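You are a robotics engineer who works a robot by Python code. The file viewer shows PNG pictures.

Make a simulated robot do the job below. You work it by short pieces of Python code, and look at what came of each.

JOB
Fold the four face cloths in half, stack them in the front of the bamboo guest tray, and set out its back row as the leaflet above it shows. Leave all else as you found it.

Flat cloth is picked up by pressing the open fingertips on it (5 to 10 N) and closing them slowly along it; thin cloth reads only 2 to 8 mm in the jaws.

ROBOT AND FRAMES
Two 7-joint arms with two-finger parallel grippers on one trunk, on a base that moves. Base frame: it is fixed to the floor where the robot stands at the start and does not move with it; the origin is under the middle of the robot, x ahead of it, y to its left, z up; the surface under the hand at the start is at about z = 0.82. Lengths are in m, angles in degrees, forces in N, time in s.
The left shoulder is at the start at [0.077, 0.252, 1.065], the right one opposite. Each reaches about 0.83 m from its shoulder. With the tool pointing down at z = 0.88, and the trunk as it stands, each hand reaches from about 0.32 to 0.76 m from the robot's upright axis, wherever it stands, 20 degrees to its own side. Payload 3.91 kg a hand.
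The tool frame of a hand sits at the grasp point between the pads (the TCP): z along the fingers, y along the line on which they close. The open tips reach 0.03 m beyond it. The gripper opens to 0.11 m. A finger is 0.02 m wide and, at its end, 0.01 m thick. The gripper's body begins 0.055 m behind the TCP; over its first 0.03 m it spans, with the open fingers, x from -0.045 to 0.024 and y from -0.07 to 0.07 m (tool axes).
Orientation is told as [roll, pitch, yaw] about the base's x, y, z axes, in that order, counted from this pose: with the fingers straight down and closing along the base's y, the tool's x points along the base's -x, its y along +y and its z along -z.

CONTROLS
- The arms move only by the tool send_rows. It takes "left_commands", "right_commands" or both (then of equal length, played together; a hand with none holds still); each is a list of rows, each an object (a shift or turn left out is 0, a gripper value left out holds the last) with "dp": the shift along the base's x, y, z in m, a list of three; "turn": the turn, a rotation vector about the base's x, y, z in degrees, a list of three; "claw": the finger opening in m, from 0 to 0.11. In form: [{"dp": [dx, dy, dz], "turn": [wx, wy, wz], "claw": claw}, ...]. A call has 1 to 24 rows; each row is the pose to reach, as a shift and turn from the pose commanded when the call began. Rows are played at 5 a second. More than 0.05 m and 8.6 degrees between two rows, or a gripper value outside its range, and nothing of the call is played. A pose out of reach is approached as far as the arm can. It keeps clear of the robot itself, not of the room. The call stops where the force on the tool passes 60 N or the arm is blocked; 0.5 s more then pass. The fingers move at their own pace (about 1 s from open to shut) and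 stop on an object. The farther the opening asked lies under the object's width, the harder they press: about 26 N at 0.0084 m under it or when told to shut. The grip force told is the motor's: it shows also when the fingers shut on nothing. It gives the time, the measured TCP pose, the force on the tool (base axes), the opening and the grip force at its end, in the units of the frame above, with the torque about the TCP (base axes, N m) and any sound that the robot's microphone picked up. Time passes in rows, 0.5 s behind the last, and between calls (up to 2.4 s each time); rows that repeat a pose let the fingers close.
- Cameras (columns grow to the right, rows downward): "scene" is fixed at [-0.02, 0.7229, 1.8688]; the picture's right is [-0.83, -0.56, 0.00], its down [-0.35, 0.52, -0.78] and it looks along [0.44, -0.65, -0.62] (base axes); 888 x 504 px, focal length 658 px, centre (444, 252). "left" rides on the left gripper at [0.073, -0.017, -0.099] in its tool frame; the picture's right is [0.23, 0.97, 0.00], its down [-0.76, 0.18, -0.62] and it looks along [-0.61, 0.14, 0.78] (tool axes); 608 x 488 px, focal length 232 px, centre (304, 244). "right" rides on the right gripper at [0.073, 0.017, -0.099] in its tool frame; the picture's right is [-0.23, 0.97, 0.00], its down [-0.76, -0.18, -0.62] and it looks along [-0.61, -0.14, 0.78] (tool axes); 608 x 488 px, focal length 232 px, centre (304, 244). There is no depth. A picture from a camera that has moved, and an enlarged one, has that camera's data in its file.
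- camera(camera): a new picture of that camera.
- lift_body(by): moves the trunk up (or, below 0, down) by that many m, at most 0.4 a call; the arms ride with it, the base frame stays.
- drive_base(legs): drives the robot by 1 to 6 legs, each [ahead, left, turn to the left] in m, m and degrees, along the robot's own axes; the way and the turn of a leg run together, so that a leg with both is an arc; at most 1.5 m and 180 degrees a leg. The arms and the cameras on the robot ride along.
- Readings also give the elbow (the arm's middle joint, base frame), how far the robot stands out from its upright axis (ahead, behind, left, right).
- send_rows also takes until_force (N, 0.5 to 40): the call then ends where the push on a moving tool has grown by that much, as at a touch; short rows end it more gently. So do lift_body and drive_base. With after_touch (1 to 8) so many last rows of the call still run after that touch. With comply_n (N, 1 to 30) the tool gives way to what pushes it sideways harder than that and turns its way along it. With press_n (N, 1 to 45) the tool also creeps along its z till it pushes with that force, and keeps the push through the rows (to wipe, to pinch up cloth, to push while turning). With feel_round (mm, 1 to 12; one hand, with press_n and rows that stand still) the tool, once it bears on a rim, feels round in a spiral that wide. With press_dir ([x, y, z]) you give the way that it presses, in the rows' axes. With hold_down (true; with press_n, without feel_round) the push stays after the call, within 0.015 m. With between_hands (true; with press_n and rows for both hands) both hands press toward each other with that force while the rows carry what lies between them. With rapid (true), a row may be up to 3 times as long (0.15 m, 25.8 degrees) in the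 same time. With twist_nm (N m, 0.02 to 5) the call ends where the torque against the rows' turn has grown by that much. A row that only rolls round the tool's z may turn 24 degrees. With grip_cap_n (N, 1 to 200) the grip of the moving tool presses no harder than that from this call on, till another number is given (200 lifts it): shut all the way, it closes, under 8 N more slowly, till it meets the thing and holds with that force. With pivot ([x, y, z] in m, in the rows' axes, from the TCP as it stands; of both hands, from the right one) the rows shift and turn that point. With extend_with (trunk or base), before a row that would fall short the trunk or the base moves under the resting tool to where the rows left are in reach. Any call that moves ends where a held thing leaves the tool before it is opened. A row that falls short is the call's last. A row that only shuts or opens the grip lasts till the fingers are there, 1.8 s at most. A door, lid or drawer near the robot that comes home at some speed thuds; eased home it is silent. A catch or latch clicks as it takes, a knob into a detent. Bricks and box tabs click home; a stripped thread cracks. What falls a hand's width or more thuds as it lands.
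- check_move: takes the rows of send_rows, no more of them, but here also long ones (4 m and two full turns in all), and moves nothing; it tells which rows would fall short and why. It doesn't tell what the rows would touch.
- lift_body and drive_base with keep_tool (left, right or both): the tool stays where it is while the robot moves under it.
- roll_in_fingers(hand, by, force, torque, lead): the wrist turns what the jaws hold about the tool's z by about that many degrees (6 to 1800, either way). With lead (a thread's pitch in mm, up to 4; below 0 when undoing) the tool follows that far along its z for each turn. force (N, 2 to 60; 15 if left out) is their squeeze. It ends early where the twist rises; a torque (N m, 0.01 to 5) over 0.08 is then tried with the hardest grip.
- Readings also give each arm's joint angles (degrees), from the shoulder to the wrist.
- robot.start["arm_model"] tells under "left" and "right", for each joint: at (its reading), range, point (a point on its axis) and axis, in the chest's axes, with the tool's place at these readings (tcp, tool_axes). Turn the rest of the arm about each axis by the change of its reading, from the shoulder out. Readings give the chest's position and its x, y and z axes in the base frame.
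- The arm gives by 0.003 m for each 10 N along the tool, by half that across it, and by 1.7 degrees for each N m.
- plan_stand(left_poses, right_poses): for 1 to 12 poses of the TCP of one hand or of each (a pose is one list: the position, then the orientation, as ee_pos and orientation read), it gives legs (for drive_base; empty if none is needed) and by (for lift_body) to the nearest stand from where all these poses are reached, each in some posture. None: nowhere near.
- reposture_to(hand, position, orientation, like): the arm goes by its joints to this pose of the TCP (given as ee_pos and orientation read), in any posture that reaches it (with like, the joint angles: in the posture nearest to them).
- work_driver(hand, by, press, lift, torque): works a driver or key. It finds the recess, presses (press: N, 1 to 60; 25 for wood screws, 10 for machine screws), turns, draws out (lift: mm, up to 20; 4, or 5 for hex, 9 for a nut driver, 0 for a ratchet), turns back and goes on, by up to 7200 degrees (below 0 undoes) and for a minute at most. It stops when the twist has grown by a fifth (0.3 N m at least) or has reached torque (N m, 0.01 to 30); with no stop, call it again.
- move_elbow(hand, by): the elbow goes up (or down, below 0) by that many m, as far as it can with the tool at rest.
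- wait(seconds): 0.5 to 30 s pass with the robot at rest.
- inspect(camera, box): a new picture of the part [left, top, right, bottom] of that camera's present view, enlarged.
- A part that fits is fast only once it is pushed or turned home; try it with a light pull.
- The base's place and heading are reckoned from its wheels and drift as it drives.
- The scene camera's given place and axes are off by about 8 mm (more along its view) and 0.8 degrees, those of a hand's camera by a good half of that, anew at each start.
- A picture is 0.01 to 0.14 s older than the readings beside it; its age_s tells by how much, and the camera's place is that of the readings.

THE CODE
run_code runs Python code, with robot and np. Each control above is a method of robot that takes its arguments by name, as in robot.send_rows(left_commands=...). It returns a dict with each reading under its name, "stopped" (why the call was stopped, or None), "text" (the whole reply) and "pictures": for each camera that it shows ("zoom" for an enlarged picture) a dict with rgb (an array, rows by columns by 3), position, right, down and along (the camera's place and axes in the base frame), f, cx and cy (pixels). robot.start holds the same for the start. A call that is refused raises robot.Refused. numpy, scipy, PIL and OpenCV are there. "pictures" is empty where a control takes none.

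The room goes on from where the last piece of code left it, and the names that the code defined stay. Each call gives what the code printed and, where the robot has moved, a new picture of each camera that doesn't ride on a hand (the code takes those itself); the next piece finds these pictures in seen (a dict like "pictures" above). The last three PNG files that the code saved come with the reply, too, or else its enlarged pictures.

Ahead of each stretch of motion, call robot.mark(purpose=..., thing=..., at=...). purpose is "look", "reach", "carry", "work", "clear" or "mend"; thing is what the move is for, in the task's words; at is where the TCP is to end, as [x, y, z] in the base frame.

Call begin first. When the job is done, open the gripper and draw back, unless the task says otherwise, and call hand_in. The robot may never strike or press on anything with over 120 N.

Request:
begin()

```text
The code runs in /workdir/runs/start0.
time: 0.0
left_ee_pos: [0.4931, 0.0647, 1.0369]
left_orientation: [-0.4, 0.0, -0.1]
left_ft_force: [0.0, 0.0, 0.0]
left_torque: [0.0, 0.0, 0.0]
left_width: 0.11
left_grasp_force: 0.1
left_joint angles: [141.6, 21.7, -87.7, 93.1, 108.9, -97.9, 73.1]
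left_elbow: [0.378, 0.347, 1.1729]
right_ee_pos: [0.4507, -0.2724, 1.0807]
right_orientation: [0.1, 0.4, -0.4]
right_ft_force: [0.0, 0.0, 0.0]
right_torque: [0.0, 0.0, 0.0]
right_width: 0.11
right_grasp_force: 0.1
right_joint angles: [5.0, 136.4, 43.6, 107.1, 130.7, -84.4, 43.5]
right_elbow: [0.212, -0.466, 1.282]
trunk travel left (down, up): [-0.328, 0.186]
robot x, y, heading: [0.0027, -0.0038, -0.1]
stands out: [0.54, 0.31, 0.41, 0.55]
chest position: [0.0595, -0.0, 1.0755]
chest axes: [[0.8473, 0.0, -0.5311], [0.0, 1.0, 0.0], [0.5311, 0.0, 0.8473]]
at 0 s; pictures: scene
```

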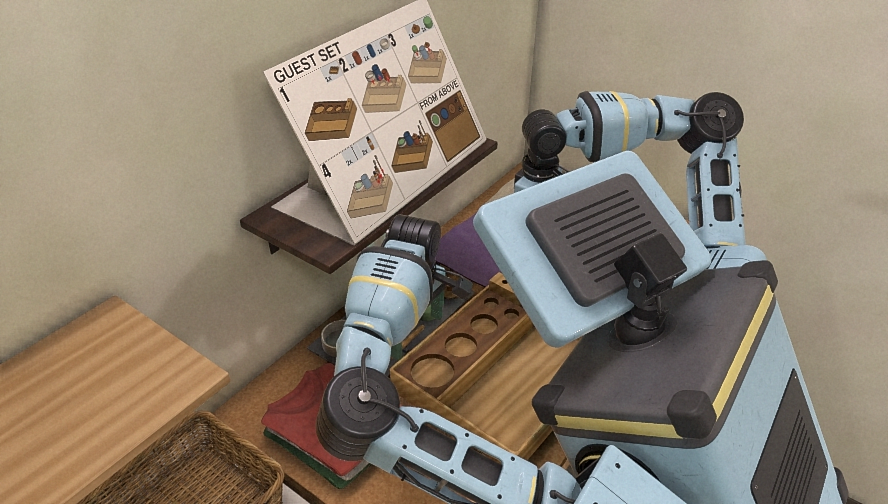

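```python
from PIL import Image
import json
def save(p,name):
    Image.fromarray(np.asarray(p['rgb']).astype(np.uint8)).save(name)
print(robot.start.keys())
r=robot.inspect(camera='scene',box=[255,0,505,250]); print(r['text']); save(r['pictures']['zoom'],'a.png')
L0=robot.camera(camera='left')['pictures']['left'];save(L0,'b.png')
R0=robot.camera(camera='right')['pictures']['right'];save(R0,'c.png')
for p in (L0,R0): print({k:v for k,v in p.items() if k!='rgb'})
print(robot.start['arm_model'])
```

```text
dict_keys(['stopped', 'text', 'time', 'left_ee_pos', 'left_orientation', 'left_ft_force', 'left_torque', 'left_width', 'left_grasp_force', 'left_joint angles', 'left_elbow', 'right_ee_pos', 'right_orientation', 'right_ft_force', 'right_torque', 'right_width', 'right_grasp_force', 'right_joint angles', 'right_elbow', 'trunk travel left (down, up)', 'robot x, y, heading', 'stands out', 'chest position', 'chest axes', 'pictures', 'arm_model'])
2.02 times; it has an f, cx and cy of its own
{'position': array([0.4187, 0.0496, 1.1365]), 'right': array([-0.2282,  0.9736, -0.0064]), 'down': array([0.7607, 0.1825, 0.6229]), 'along': array([ 0.6076,  0.1373, -0.7822]), 'f': 232.5, 'cx': 304.0, 'cy': 244.0, 'age_s': 0.04}
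{'position': array([ 0.3779, -0.2549,  1.1793]), 'right': array([2.318e-01, 9.727e-01, 4.000e-04]), 'down': array([ 0.7643, -0.1824,  0.6185]), 'along': array([ 0.6018, -0.1431, -0.7857]), 'f': 232.5, 'cx': 304.0, 'cy': 244.0, 'age_s': 0.032}
{'left': {'at': [141.59, 21.7, -87.74, 93.07, 108.9, -97.92, 73.05], 'range': [[-66.0, 170.0], [-23.0, 147.0], [-147.0, 147.0], [2.0, 144.0], [-164.0, 164.0], [-115.0, 115.0], [-172.0, 172.0]], 'point': [[0.02, 0.182, 0.0], [0.02, 0.252, 0.0], [0.0776, 0.2889, 0.0727], [0.2181, 0.3472, 0.2517], [0.2522, 0.2637, 0.301], [0.2871, 0.0659, 0.3584], [0.3163, 0.0655, 0.3117]], 'axis': [[0.0, -1.0, 0.0], [-0.7836, 0.0, 0.6213], [-0.5773, -0.3697, -0.728], [0.792, -0.0367, -0.6094], [-0.1674, 0.9469, -0.2745], [-0.812, -0.2903, -0.5063], [-0.5307, 0.0064, 0.8475]], 'slides': [False, False, False, False, False, False, False], 'tcp': [0.3879, 0.0647, 0.1973], 'tool_axes': [[-0.8476, 0.0012, -0.5307], [0.0045, 1.0, -0.0048], [0.5307, -0.0064, -0.8475]]}, 'right': {'at': [4.98, 136.41, 43.6, 107.14, 130.67, -84.45, 43.53], 'range': [[-66.0, 170.0], [-23.0, 147.0], [-147.0, 147.0], [2.0, 144.0], [-164.0, 164.0], [-115.0, 115.0], [-172.0, 172.0]], 'point': [[0.02, -0.182, 0.0], [0.02, -0.252, 0.0], [0.0137, -0.3208, 0.072], [0.0195, -0.4665, 0.2562], [0.0894, -0.4149, 0.3112], [0.229, -0.2728, 0.3738], [0.2579, -0.2727, 0.327]], 'axis': [[0.0, -1.0, 0.0], [-0.9962, 0.0, -0.0868], [-0.0629, -0.6895, 0.7216], [-0.7304, 0.5245, 0.4375], [0.6684, 0.6805, 0.3001], [0.5825, -0.7299, 0.3578], [0.525, 0.0018, -0.8511]], 'slides': [False, False, False, False, False, False, False], 'tcp': [0.3288, -0.2724, 0.2121], 'tool_axes': [[-0.8511, 0.007, -0.525], [0.005, 1.0, 0.0052], [0.525, 0.0018, -0.8511]]}}
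at 0 s; pictures: a.png, b.png, c.png
```

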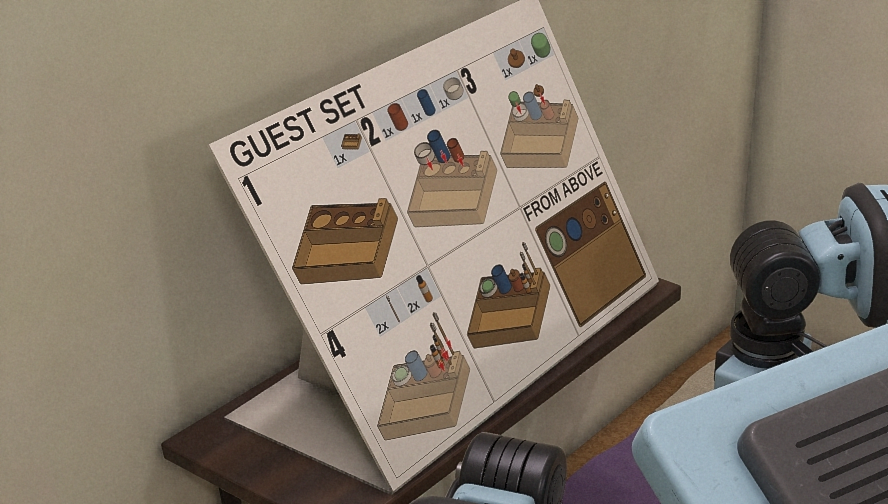

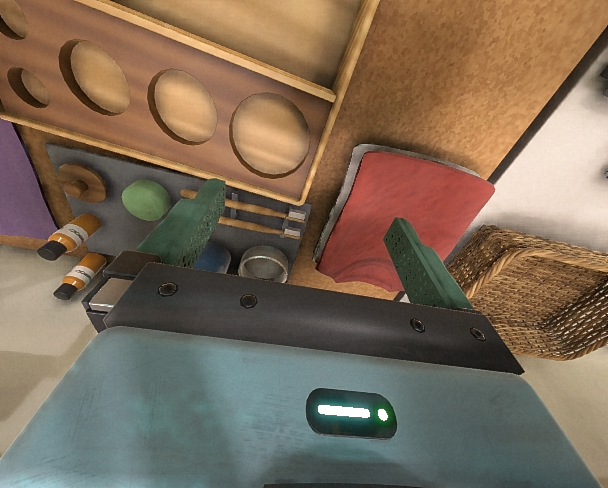

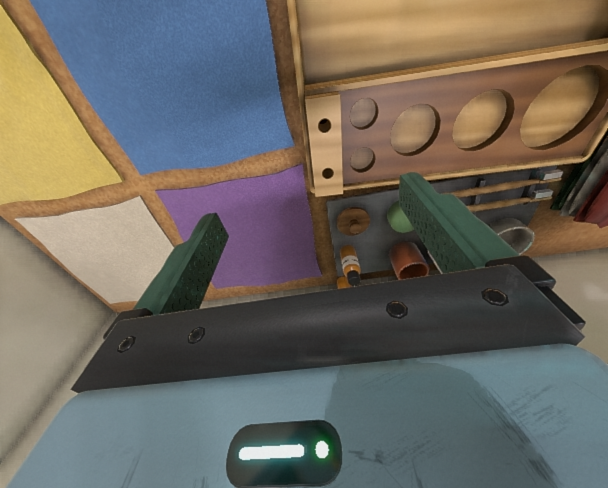

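```python
r=robot.inspect(camera='scene',box=[335,15,445,125]); print(r['text']); save(r['pictures']['zoom'],'a.png')
r=robot.inspect(camera='scene',box=[385,70,495,180]); print(r['text']); save(r['pictures']['zoom'],'b.png')
r=robot.inspect(camera='scene',box=[320,125,420,225]); print(r['text']); save(r['pictures']['zoom'],'c.png')
```

```text
4.58 times; it has an f, cx and cy of its own
4.58 times; it has an f, cx and cy of its own
5.04 times; it has an f, cx and cy of its own
at 0 s; pictures: a.png, b.png, c.png
```

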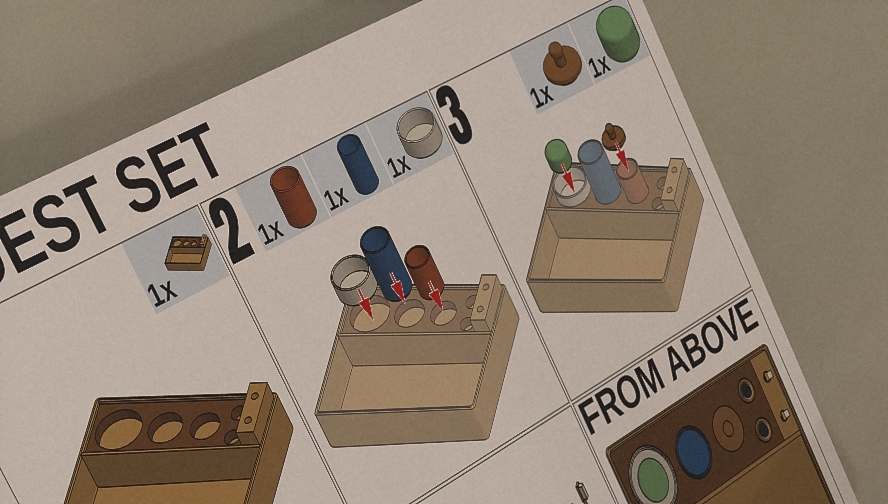

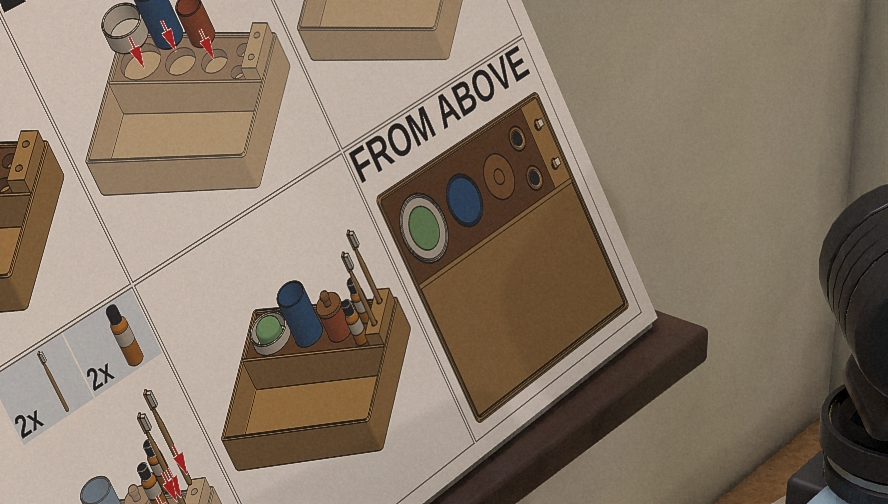

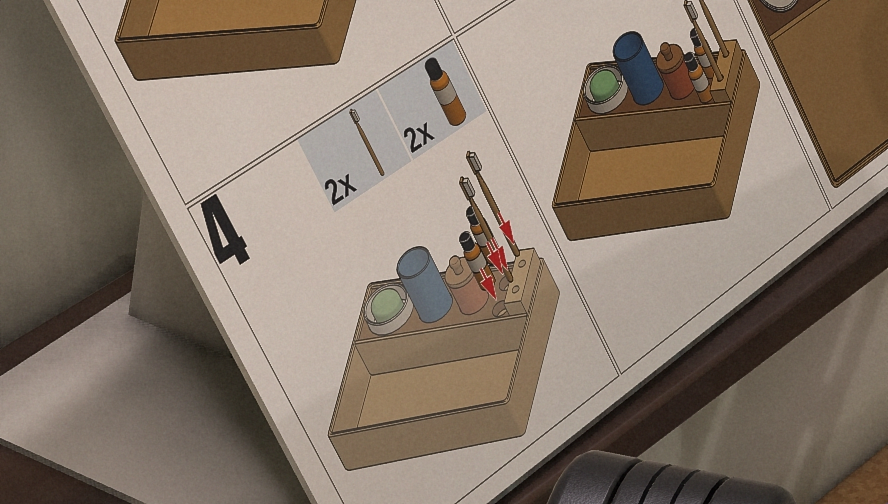

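```python
import cv2
from PIL import ImageDraw
def proj(p,X):
    X=np.asarray(X,float)-p['position']
    d=X@p['along']
    return np.stack([p['cx']+p['f']*(X@p['right'])/d, p['cy']+p['f']*(X@p['down'])/d],-1)
def ray(p,u,v):
    d=np.asarray(p['along'])+np.asarray(p['right'])*(u-p['cx'])/p['f']+np.asarray(p['down'])*(v-p['cy'])/p['f']
    return d/np.linalg.norm(d)
def onz(p,u,v,z):
    d=ray(p,u,v); return np.asarray(p['position'])+d*(z-p['position'][2])/d[2]
def tri(*obs):
    A=np.zeros((3,3));b=np.zeros(3)
    for p,u,v in obs:
        d=ray(p,u,v);M=np.eye(3)-np.outer(d,d);A+=M;b+=M@np.asarray(p['position'])
    X=np.linalg.solve(A,b)
    return X,[float(np.linalg.norm(np.cross(X-p['position'],ray(p,u,v)))) for p,u,v in obs]
def ortho(p,z,x0,x1,y0,y1,s=1000,grid=0.05,name=None):
    # image: up = +x, left = +y
    H=int((x1-x0)*s);W=int((y1-y0)*s)
    xs=x1-(np.arange(H)+.5)/s; ys=y1-(np.arange(W)+.5)/s
    X=np.stack([xs[:,None]+0*ys[None],0*xs[:,None]+ys[None],np.full((H,W),z)],-1)
    uv=proj(p,X).astype(np.float32)
    d=(X-p['position'])@p['along']
    uv[d<=0.01]=-10
    im=cv2.remap(np.asarray(p['rgb']).astype(np.uint8),uv[...,0]-.5,uv[...,1]-.5,cv2.INTER_CUBIC)
    I=Image.fromarray(im);D=ImageDraw.Draw(I,'RGBA')
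    if grid:
        for x in np.arange(np.ceil(x0/grid-1e-6)*grid,x1,grid):
            D.line([(0,(x1-x)*s),(W,(x1-x)*s)],fill=(255,255,255,70));D.text((2,(x1-x)*s-11),'%.2f'%x,fill=(255,255,0,255))
        for y in np.arange(np.ceil(y0/grid-1e-6)*grid,y1,grid):
            D.line([((y1-y)*s,0),((y1-y)*s,H)],fill=(255,255,255,70));D.text(((y1-y)*s+2,2),'%.2f'%y,fill=(255,255,0,255))
    if name: I.save(name)
    return I
S0=robot.start['pictures']['scene']
ortho(L0,0.82,0.15,0.85,-0.4,0.6,name='a.png')
ortho(R0,0.82,0.15,0.85,-0.8,0.2,name='b.png')
ortho(S0,0.82,0.15,0.95,-0.5,0.6,name='c.png')
```

```text
at 0 s; pictures: a.png, b.png, c.png
```

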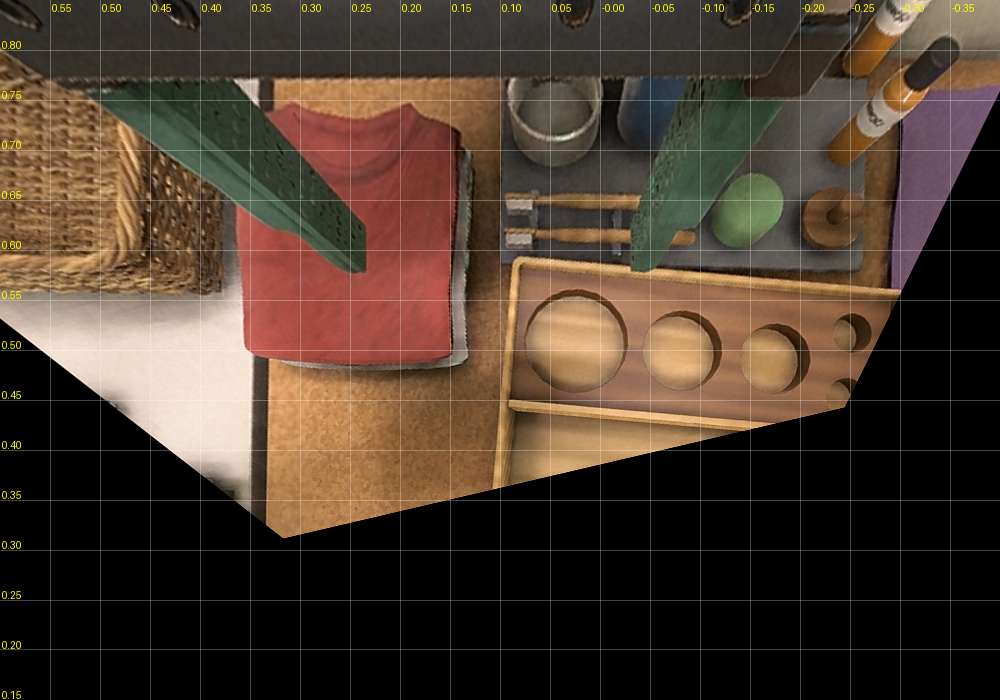

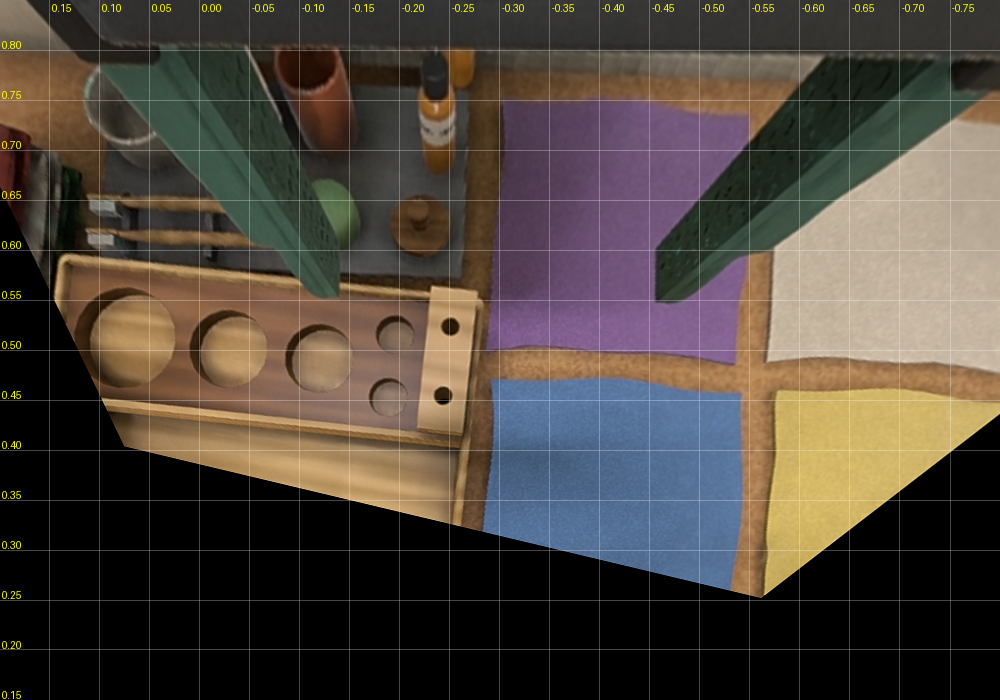

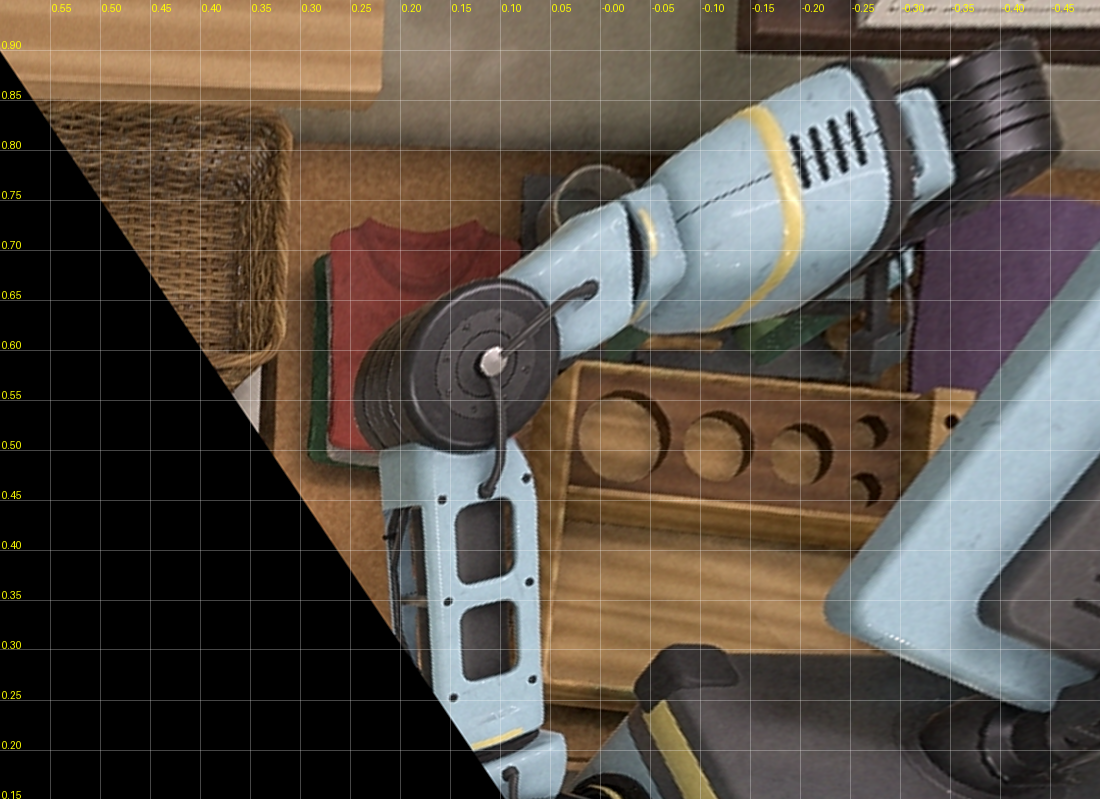

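```python
def hires(cam,box=(0,0,608,488),k=3):
    # mosaic of enlarged stills -> one camera dict with k times the resolution
    W,H=(888,504) if cam=='scene' else (608,488)
    base=robot.camera(camera=cam)['pictures'][cam]
    l,t,r_,b=box
    big=np.zeros((int((b-t)*k),int((r_-l)*k),3),np.uint8)
    P=dict(base);P['f']=base['f']*k;P['cx']=(base['cx']-l)*k;P['cy']=(base['cy']-t)*k
    tw,th=int(W/k),int(H/k)
    ys=list(range(t,max(b-th,t),th-2))+[max(min(b-th,H-th),0)]
    xs=list(range(l,max(r_-tw,l),tw-2))+[max(min(r_-tw,W-tw),0)]
    for y in ys:
        for x in xs:
            z=robot.inspect(camera=cam,box=[x,y,x+tw,y+th])['pictures']['zoom']
            s=z['f']/P['f']
            M=np.array([[s,0,z['cx']-s*P['cx']+0.5*s-0.5],[0,s,z['cy']-s*P['cy']+0.5*s-0.5]])
            im=cv2.warpAffine(np.asarray(z['rgb']).astype(np.uint8),M,(big.shape[1],big.shape[0]),flags=cv2.INTER_LINEAR|cv2.WARP_INVERSE_MAP)
            m=cv2.warpAffine(np.full(z['rgb'].shape[:2],255,np.uint8),M,(big.shape[1],big.shape[0]),flags=cv2.INTER_LINEAR|cv2.WARP_INVERSE_MAP)==255
            big[m]=im[m]
    P['rgb']=big
    return P
z=robot.inspect(camera='left',box=[0,100,202,262])['pictures']['zoom']
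print({k:v for k,v in z.items() if k!='rgb'},z['rgb'].shape)
LH=hires('left',(0,0,608,324));RH=hires('right',(0,0,608,324))
save(LH,'a.png');save(RH,'b.png')
```

```text
{'position': array([0.4187, 0.0496, 1.1365]), 'right': array([-0.2282,  0.9736, -0.0064]), 'down': array([0.7607, 0.1825, 0.6229]), 'along': array([ 0.6076,  0.1373, -0.7822]), 'f': 699.9, 'cx': 915.0, 'cy': 433.6, 'age_s': 0.04} (488, 608, 3)
at 0 s; pictures: a.png, b.png
```

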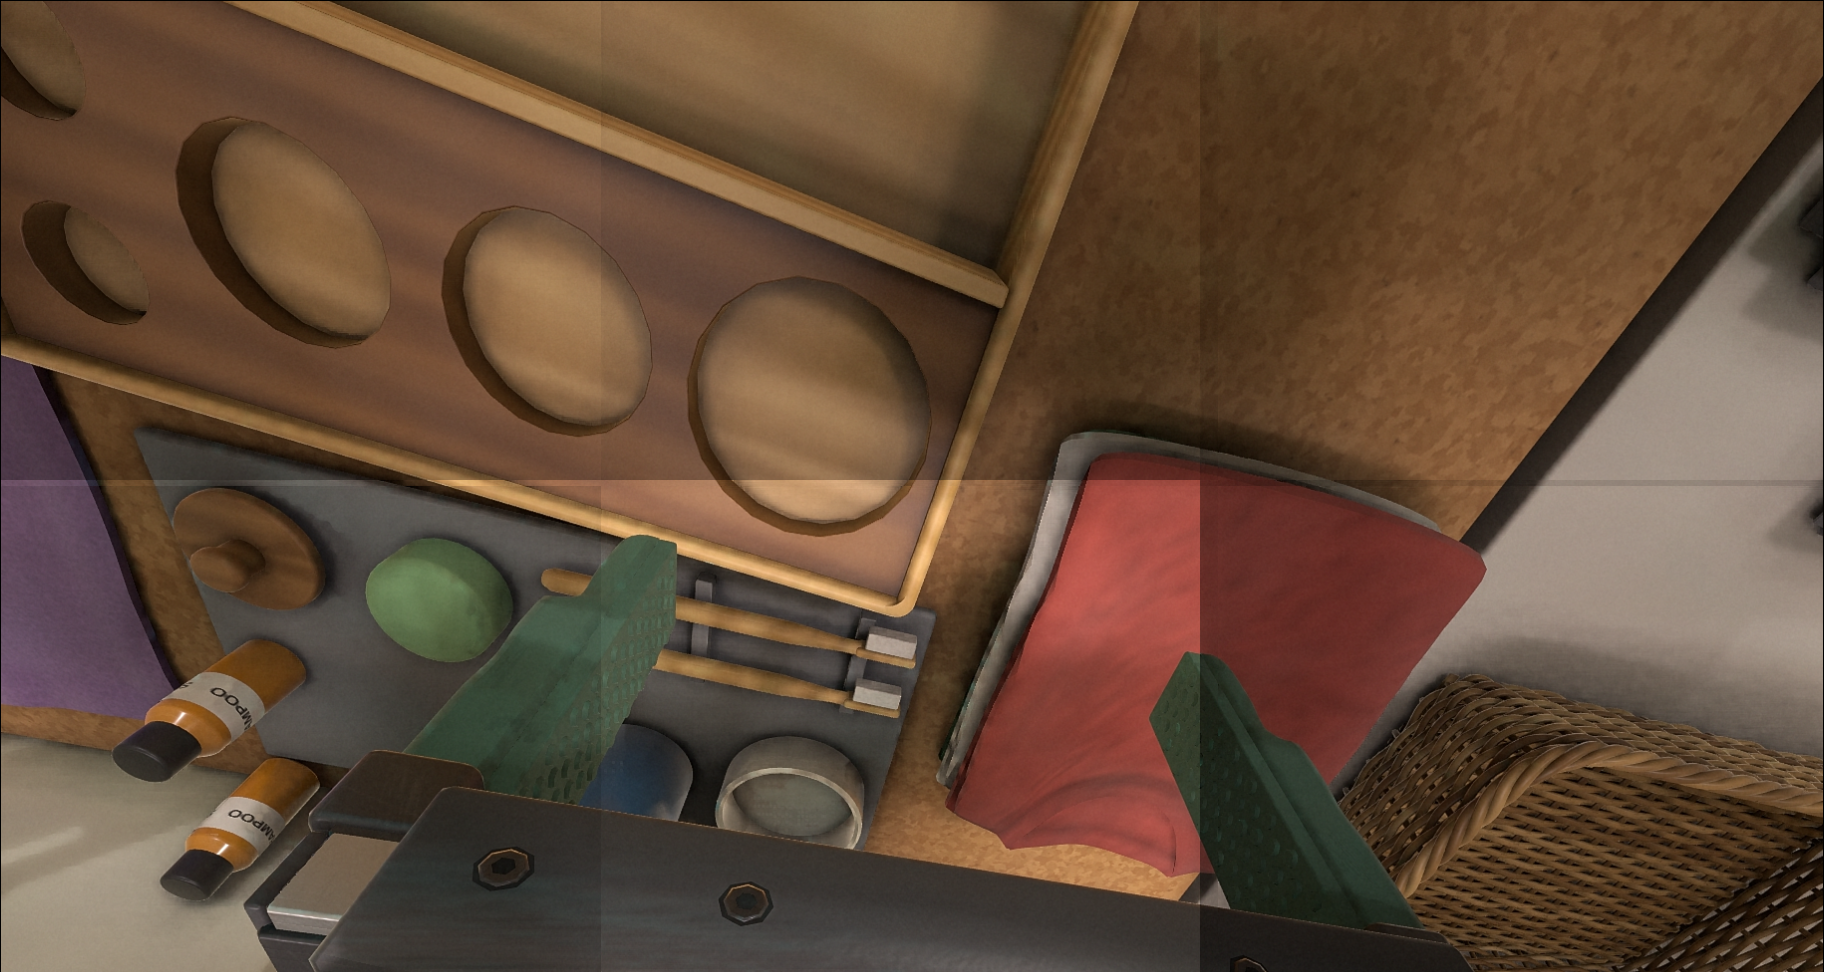

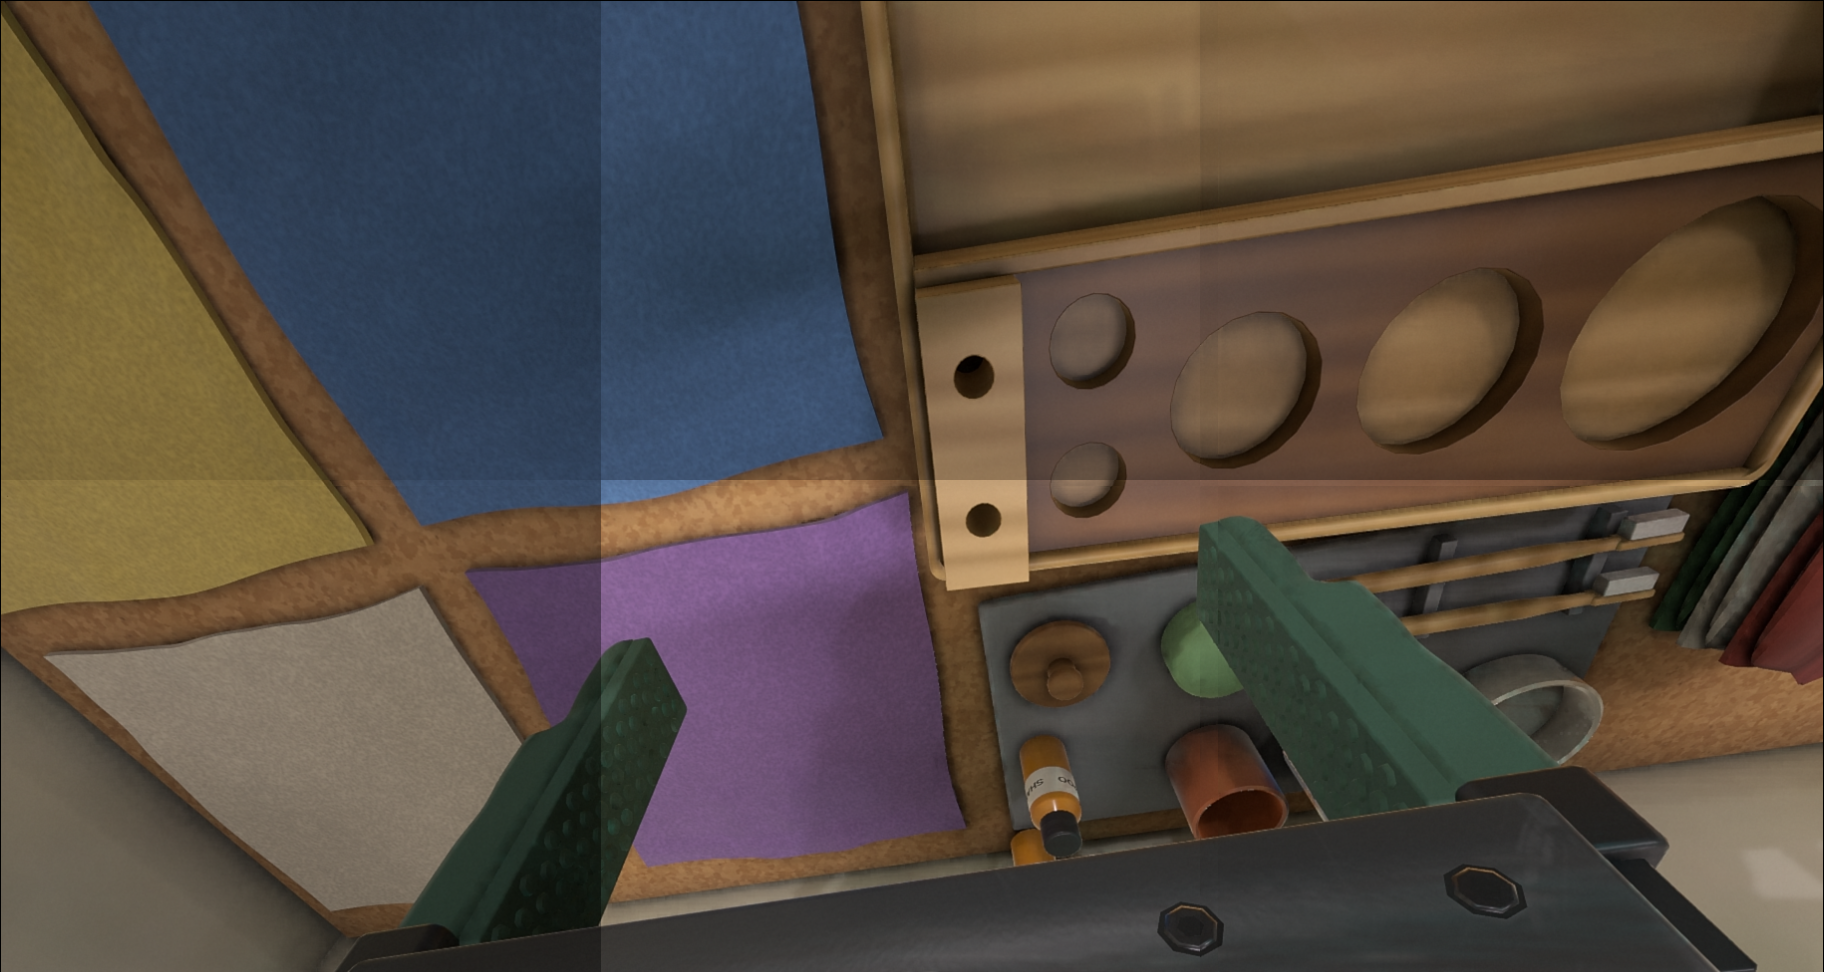

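```python
np.set_printoptions(precision=4,suppress=True,linewidth=160)
pts={'tray far-left corner':((906,611),(1757,478)),'lid knob':((212,570),(1066,684)),'bottle1 cap':((143,757),(1063,838)),'mat near right':((135,430),(980,604)),
'brush1 tip':((915,663),(1684,537)),'brush2 tip':((899,713),(1655,593)),'rest1 near':((705,577),(1446,537)),'purple far-left':((178,690),(965,827))}
for k,(a,b) in pts.items(): print(k,tri((LH,*a),(RH,*b)))
SH=hires('scene',(180,150,620,504),3)
save(SH,'a.png')
ortho(LH,0.875,0.35,0.62,-0.3,0.12,s=3000,grid=0.02,name='b.png')
ortho(RH,0.875,0.35,0.62,-0.3,0.12,s=3000,grid=0.02,name='c.png')
```

```text
tray far-left corner (array([0.5603, 0.0783, 0.8735]), [0.000427724918564994, 0.0004277249185650366])
lid knob (array([ 0.619 , -0.2214,  0.8519]), [0.0030433964680666014, 0.00304339646806652])
bottle1 cap (array([ 0.6915, -0.2387,  0.9009]), [0.0029710702763648626, 0.0029710702763650937])
mat near right (array([ 0.5765, -0.261 ,  0.8184]), [0.0038073536135897106, 0.003807353613589626])
brush1 tip (array([0.6054, 0.0929, 0.8407]), [0.00031766114360732856, 0.00031766114360760753])
brush2 tip (array([0.6378, 0.0919, 0.8403]), [3.0137613065370218e-05, 3.0137613065402595e-05])
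rest1 near (array([ 0.5873, -0.0148,  0.8274]), [0.0014980094675265385, 0.0014980094675265654])
purple far-left (array([ 0.7366, -0.3019,  0.823 ]), [0.006153883312593653, 0.006153883312593624])
at 0 s; pictures: a.png, b.png, c.png
```

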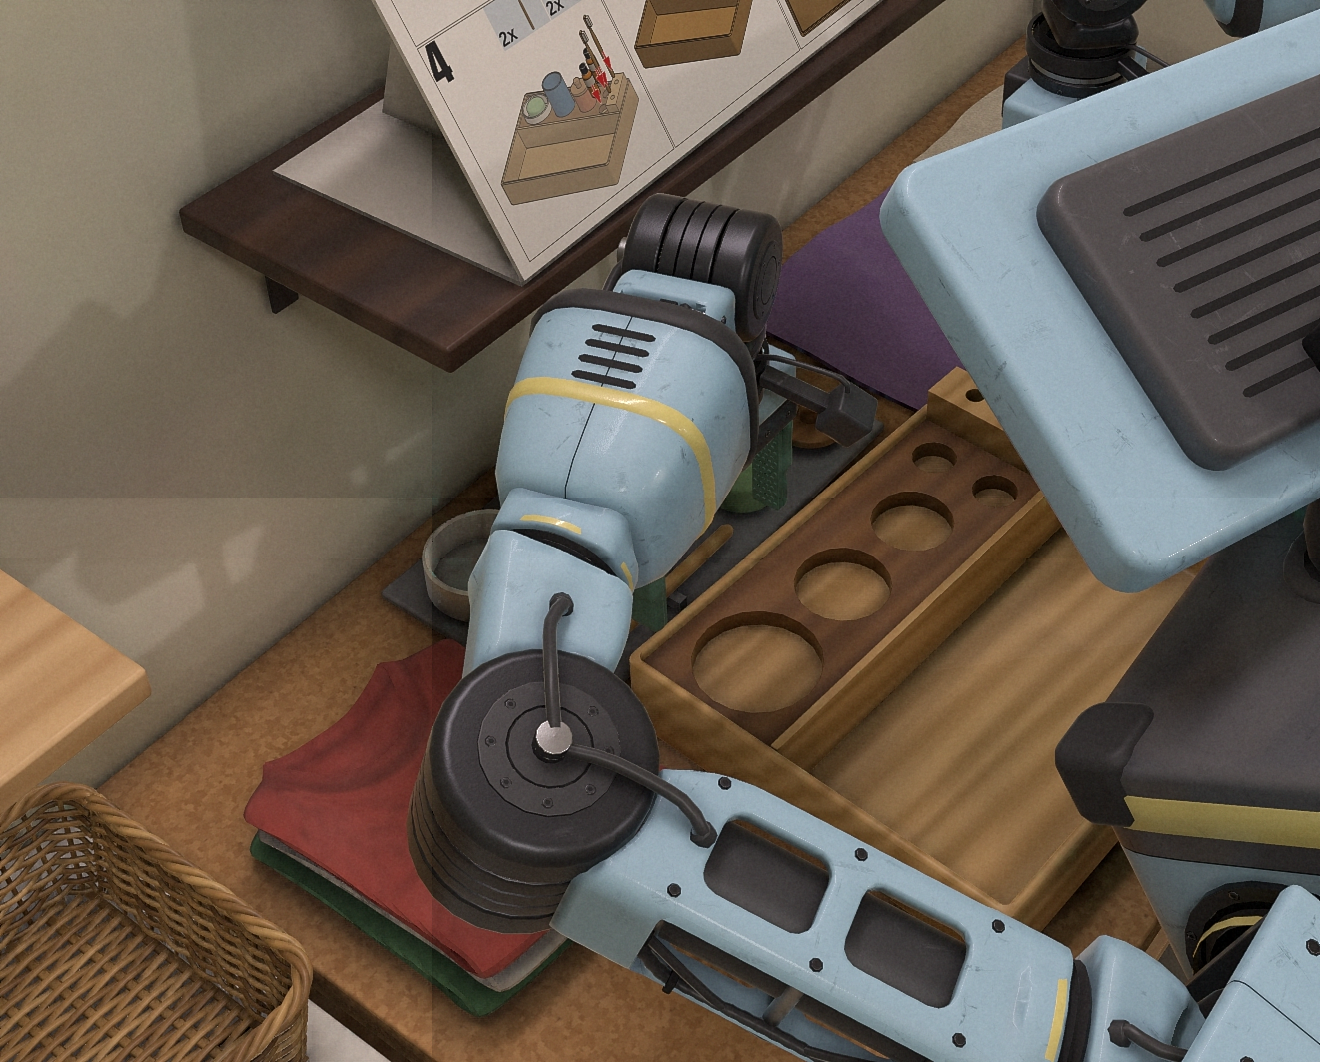

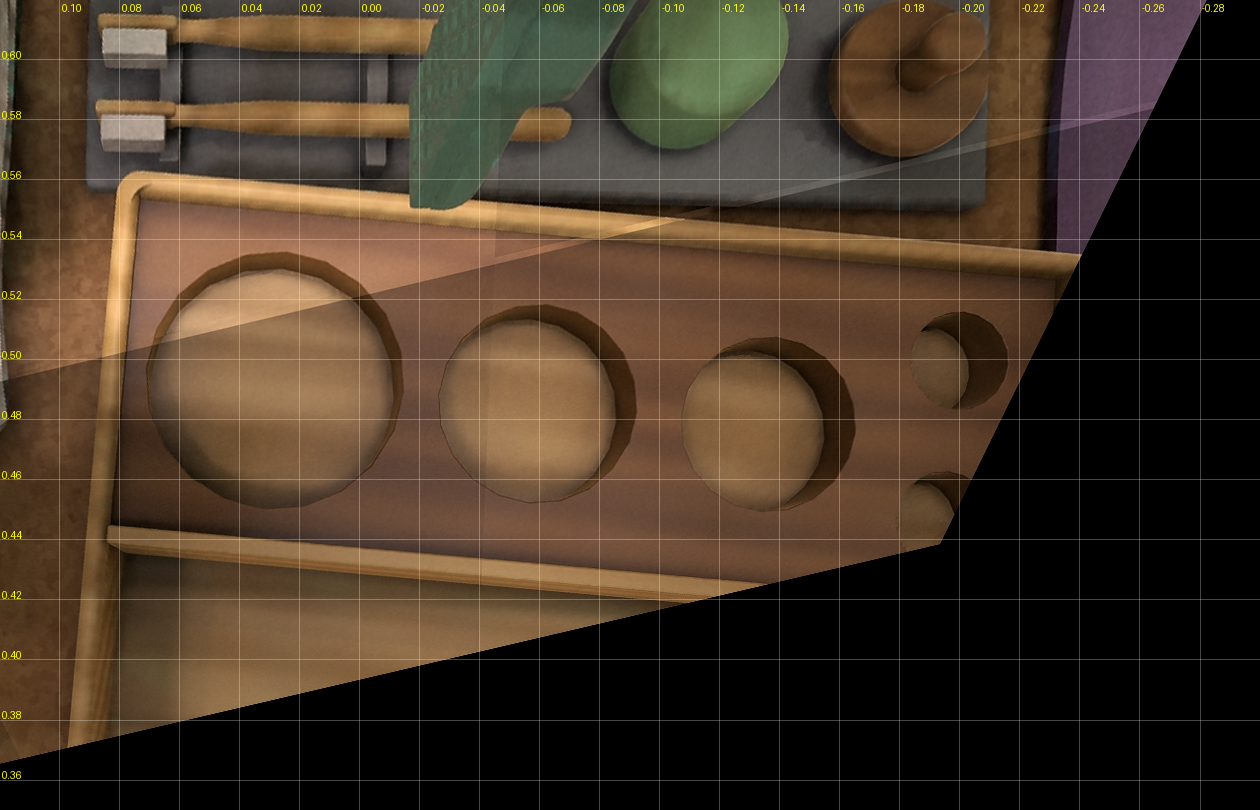

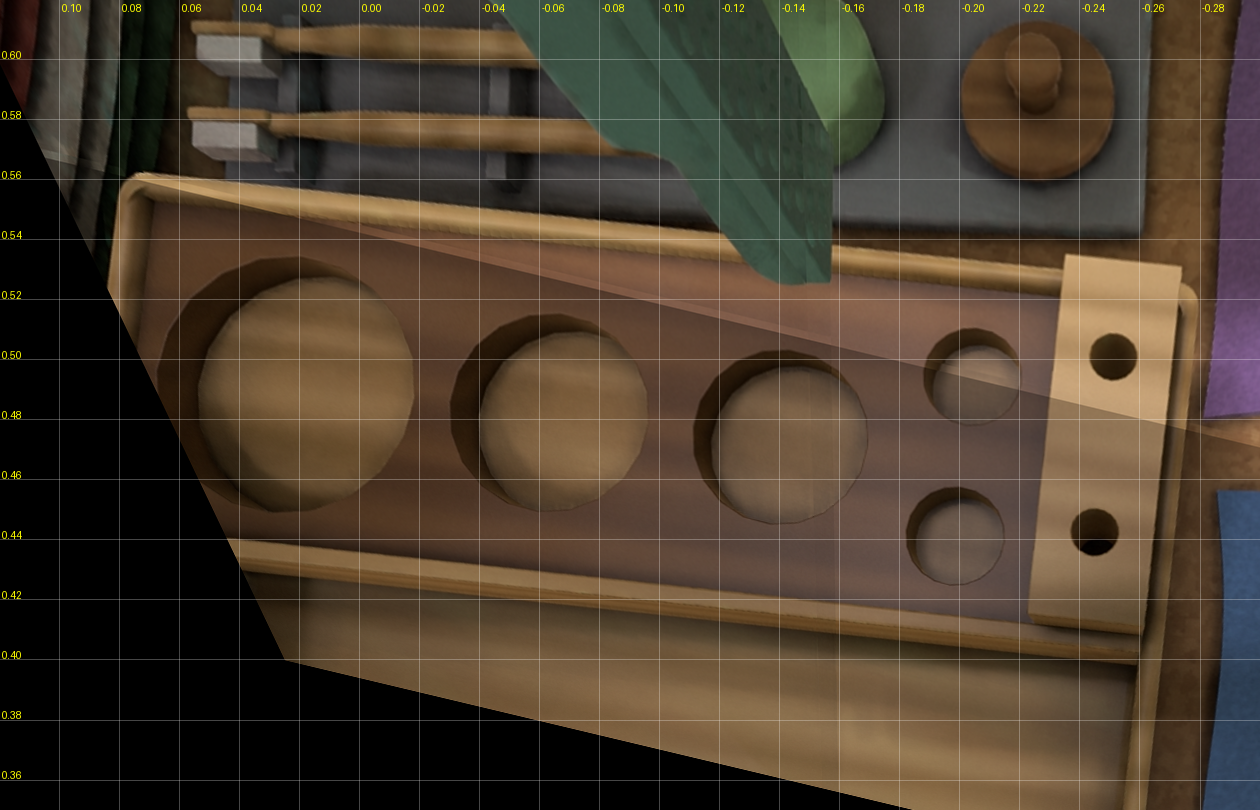

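```python
def onx(p,u,v,x):
    d=ray(p,u,v); return np.asarray(p['position'])+d*(x-p['position'][0])/d[0]
def ony(p,u,v,y):
    d=ray(p,u,v); return np.asarray(p['position'])+d*(y-p['position'][1])/d[1]
print('table back edge',onz(SH,100,780,0.82),onz(SH,380,560,0.82),onz(SH,800,220,0.82),onz(SH,1020,45,0.82))
print('R table back',onz(RH,1823,742,.82),onz(RH,620,903,.82),onz(RH,340,935,.82),'right edge',onz(RH,0,650,.82),onz(RH,200,810,.82))
for xw in (0.785,0.8):
    b=onx(SH,180,208,xw);print('shelf back-left top',b,'front-left',onz(SH,447,352,b[2]),'front right',onz(S0,497,141,b[2]),'back right',onz(S0,488,138,b[2]))
    print('corner',onx(S0,529,140,xw),onx(S0,542,10,xw))
print('table front',onz(SH,1135,965,.82),onz(SH,1160,930,.82))
print('tray near-left top',onz(SH,1025,935,.875),onz(SH,1115,830,.875),'far-left',onz(SH,635,655,.875))
for k,uv in {'purple':[(908,491),(965,827),(645,866),(466,572)],'white':[(420,587),(44,655),(330,911)],'blue':[(883,437),(422,527),(797,0),(93,0)],'yellow':[(372,544),(0,613),(8,15)]}.items():
    print(k,[onz(RH,*q,0.822)[:2] for q in uv])
r=robot.inspect(camera='scene',box=[470,0,888,300]); save(r['pictures']['zoom'],'a.png')
r=robot.inspect(camera='scene',box=[450,330,700,504]); save(r['pictures']['zoom'],'b.png')
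r=robot.inspect(camera='right',box=[0,180,200,400]); save(r['pictures']['zoom'],'c.png')
```

```text
table back edge [0.8121 0.3    0.82  ] [0.7983 0.0509 0.82  ] [ 0.7785 -0.4725  0.82  ] [ 0.761  -0.8495  0.82  ]
R table back [0.8016 0.2657 0.82  ] [ 0.77  -0.592  0.82 ] [ 0.7539 -0.8441  0.82  ] right edge [ 0.4653 -0.8378  0.82  ] [ 0.6037 -0.8344  0.82  ]
shelf back-left top [0.785  0.1575 1.2067] front-left [0.5717 0.1685 1.2067] front right [ 0.5577 -0.3262  1.2067] back right [ 0.5794 -0.3267  1.2067]
corner [ 0.785  -0.9461  0.8545] [ 0.785  -0.9536  1.2562]
shelf back-left top [0.8    0.1469 1.1944] front-left [0.5828 0.1582 1.1944] front right [ 0.5684 -0.3458  1.1944] back right [ 0.5906 -0.3462  1.1944]
corner [ 0.8    -0.9772  0.8356] [ 0.8    -0.9849  1.2447]
table front [0.1895 0.0447 0.82  ] [0.1876 0.0144 0.82  ]
tray near-left top [0.2398 0.0981 0.875 ] [0.2298 0.0035 0.875 ] far-left [0.5557 0.0557 0.875 ]
purple [array([ 0.4982, -0.2855]), array([ 0.7464, -0.3028]), array([ 0.7314, -0.5498]), array([ 0.4851, -0.5334])]
white [array([ 0.4871, -0.564 ]), array([ 0.4736, -0.8125]), array([ 0.7222, -0.8254])]
blue [array([ 0.4696, -0.2912]), array([ 0.457 , -0.5402]), array([ 0.3185, -0.2828]), array([ 0.2603, -0.5272])]
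yellow [array([ 0.459 , -0.5726]), array([ 0.4453, -0.8094]), array([ 0.2562, -0.5605])]
at 0 s; pictures: a.png, b.png, c.png
```

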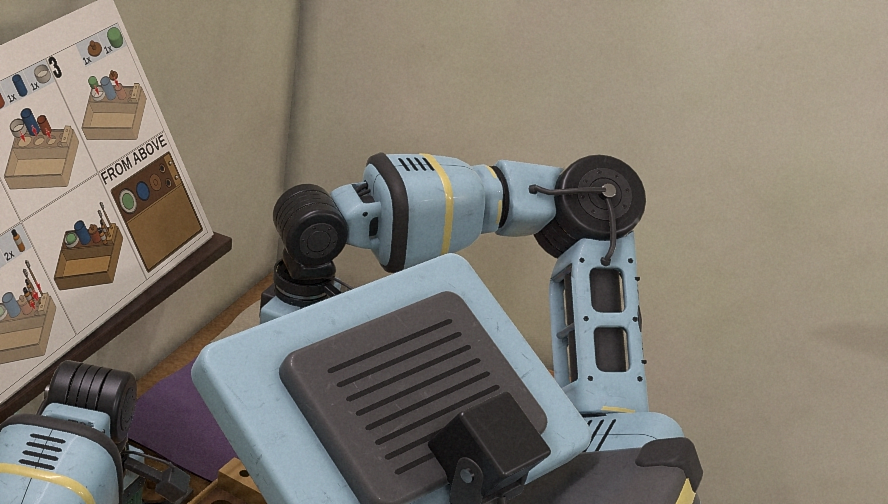

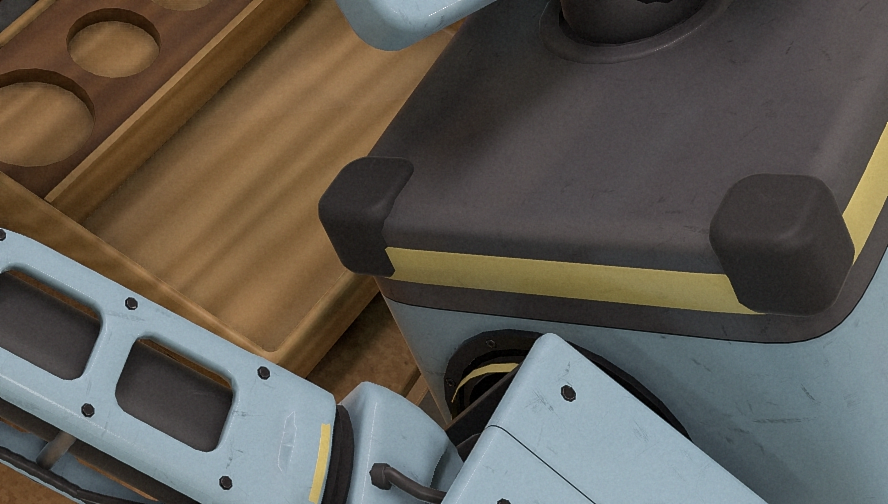

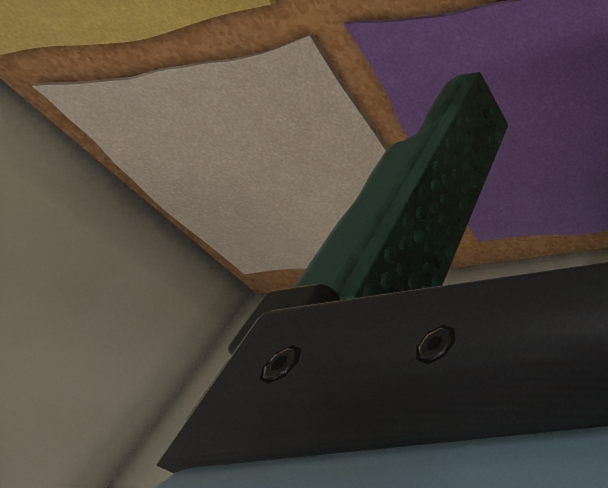

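```python
Z=r['pictures']['zoom']
def hline(p,u,v):
    d=ray(p,u,v);return np.asarray(p['position'])[:2],d[:2]/np.linalg.norm(d[:2])
def isect(a,b):
    t=np.linalg.solve(np.c_[a[1],-b[1]],b[0]-a[0]);return a[0]+t[0]*a[1]
for uv in [(250,295),(180,385),(110,485)]:
    print(isect(hline(Z,*uv),hline(S0,531,110)),isect(hline(Z,*uv),hline(S0,541,20)))
r1=robot.inspect(camera='scene',box=[740,380,888,504]); save(r1['pictures']['zoom'],'a.png')
r1=robot.inspect(camera='scene',box=[480,100,580,210]); save(r1['pictures']['zoom'],'b.png')
Image.fromarray(cv2.createCLAHE(4,(4,4)).apply(cv2.cvtColor(np.asarray(R0['rgb']).astype(np.uint8),cv2.COLOR_RGB2GRAY))).resize((1216,976)).save('c.png')
c=robot.check_move(right_commands=[{'dp':[-0.11,-0.24,-0.23],'turn':[0,0,90]}],left_commands=[{'dp':[-0.15,-0.37,-0.19],'turn':[0,0,-90]}])
print(c)
print(robot.plan_stand(left_poses=[[0.605,-0.59,0.85,0,0,-90]],right_poses=[[0.60,-0.79,0.85,0,0,-90]]))
print(robot.plan_stand(left_poses=[[0.345,-0.31,0.85,0,0,-90]],right_poses=[[0.335,-0.51,0.85,0,0,90]]))
```

```text
[ 0.6865 -0.7374] [ 0.6661 -0.7055]
[ 0.6902 -0.7452] [ 0.6695 -0.7126]
[ 0.679 -0.722] [ 0.6593 -0.6915]
{'stopped': None, 'text': "left hand would fall short: row 1 (row 1: the arm would meet the robot's body; short by 0.176 m and 36.0 degrees; no clear posture reaches the last pose from here; it does with the base 0.0 m ahead and -0.2 to the left; with extend_with the robot looks for a place from which the rows are in reach)", 'left hand would fall short': "row 1 (row 1: the arm would meet the robot's body; short by 0.176 m and 36.0 degrees; no clear posture reaches the last pose from here; it does with the base 0.0 m ahead and -0.2 to the left; with extend_with the robot looks for a place from which the rows are in reach)",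 'pictures': {}}
{'stopped': None, 'text': 'legs: [[0.0, -0.525, 0.0]]\nby: -0.1', 'legs': [[0.0, -0.525, 0.0]], 'by': -0.1, 'pictures': {}}
{'stopped': None, 'text': 'legs: [[0.0, -0.15, 0.0]]\nby: 0.0', 'legs': [[0.0, -0.15, 0.0]], 'by': 0.0, 'pictures': {}}
at 0 s; pictures: scene, a.png, b.png, c.png
```

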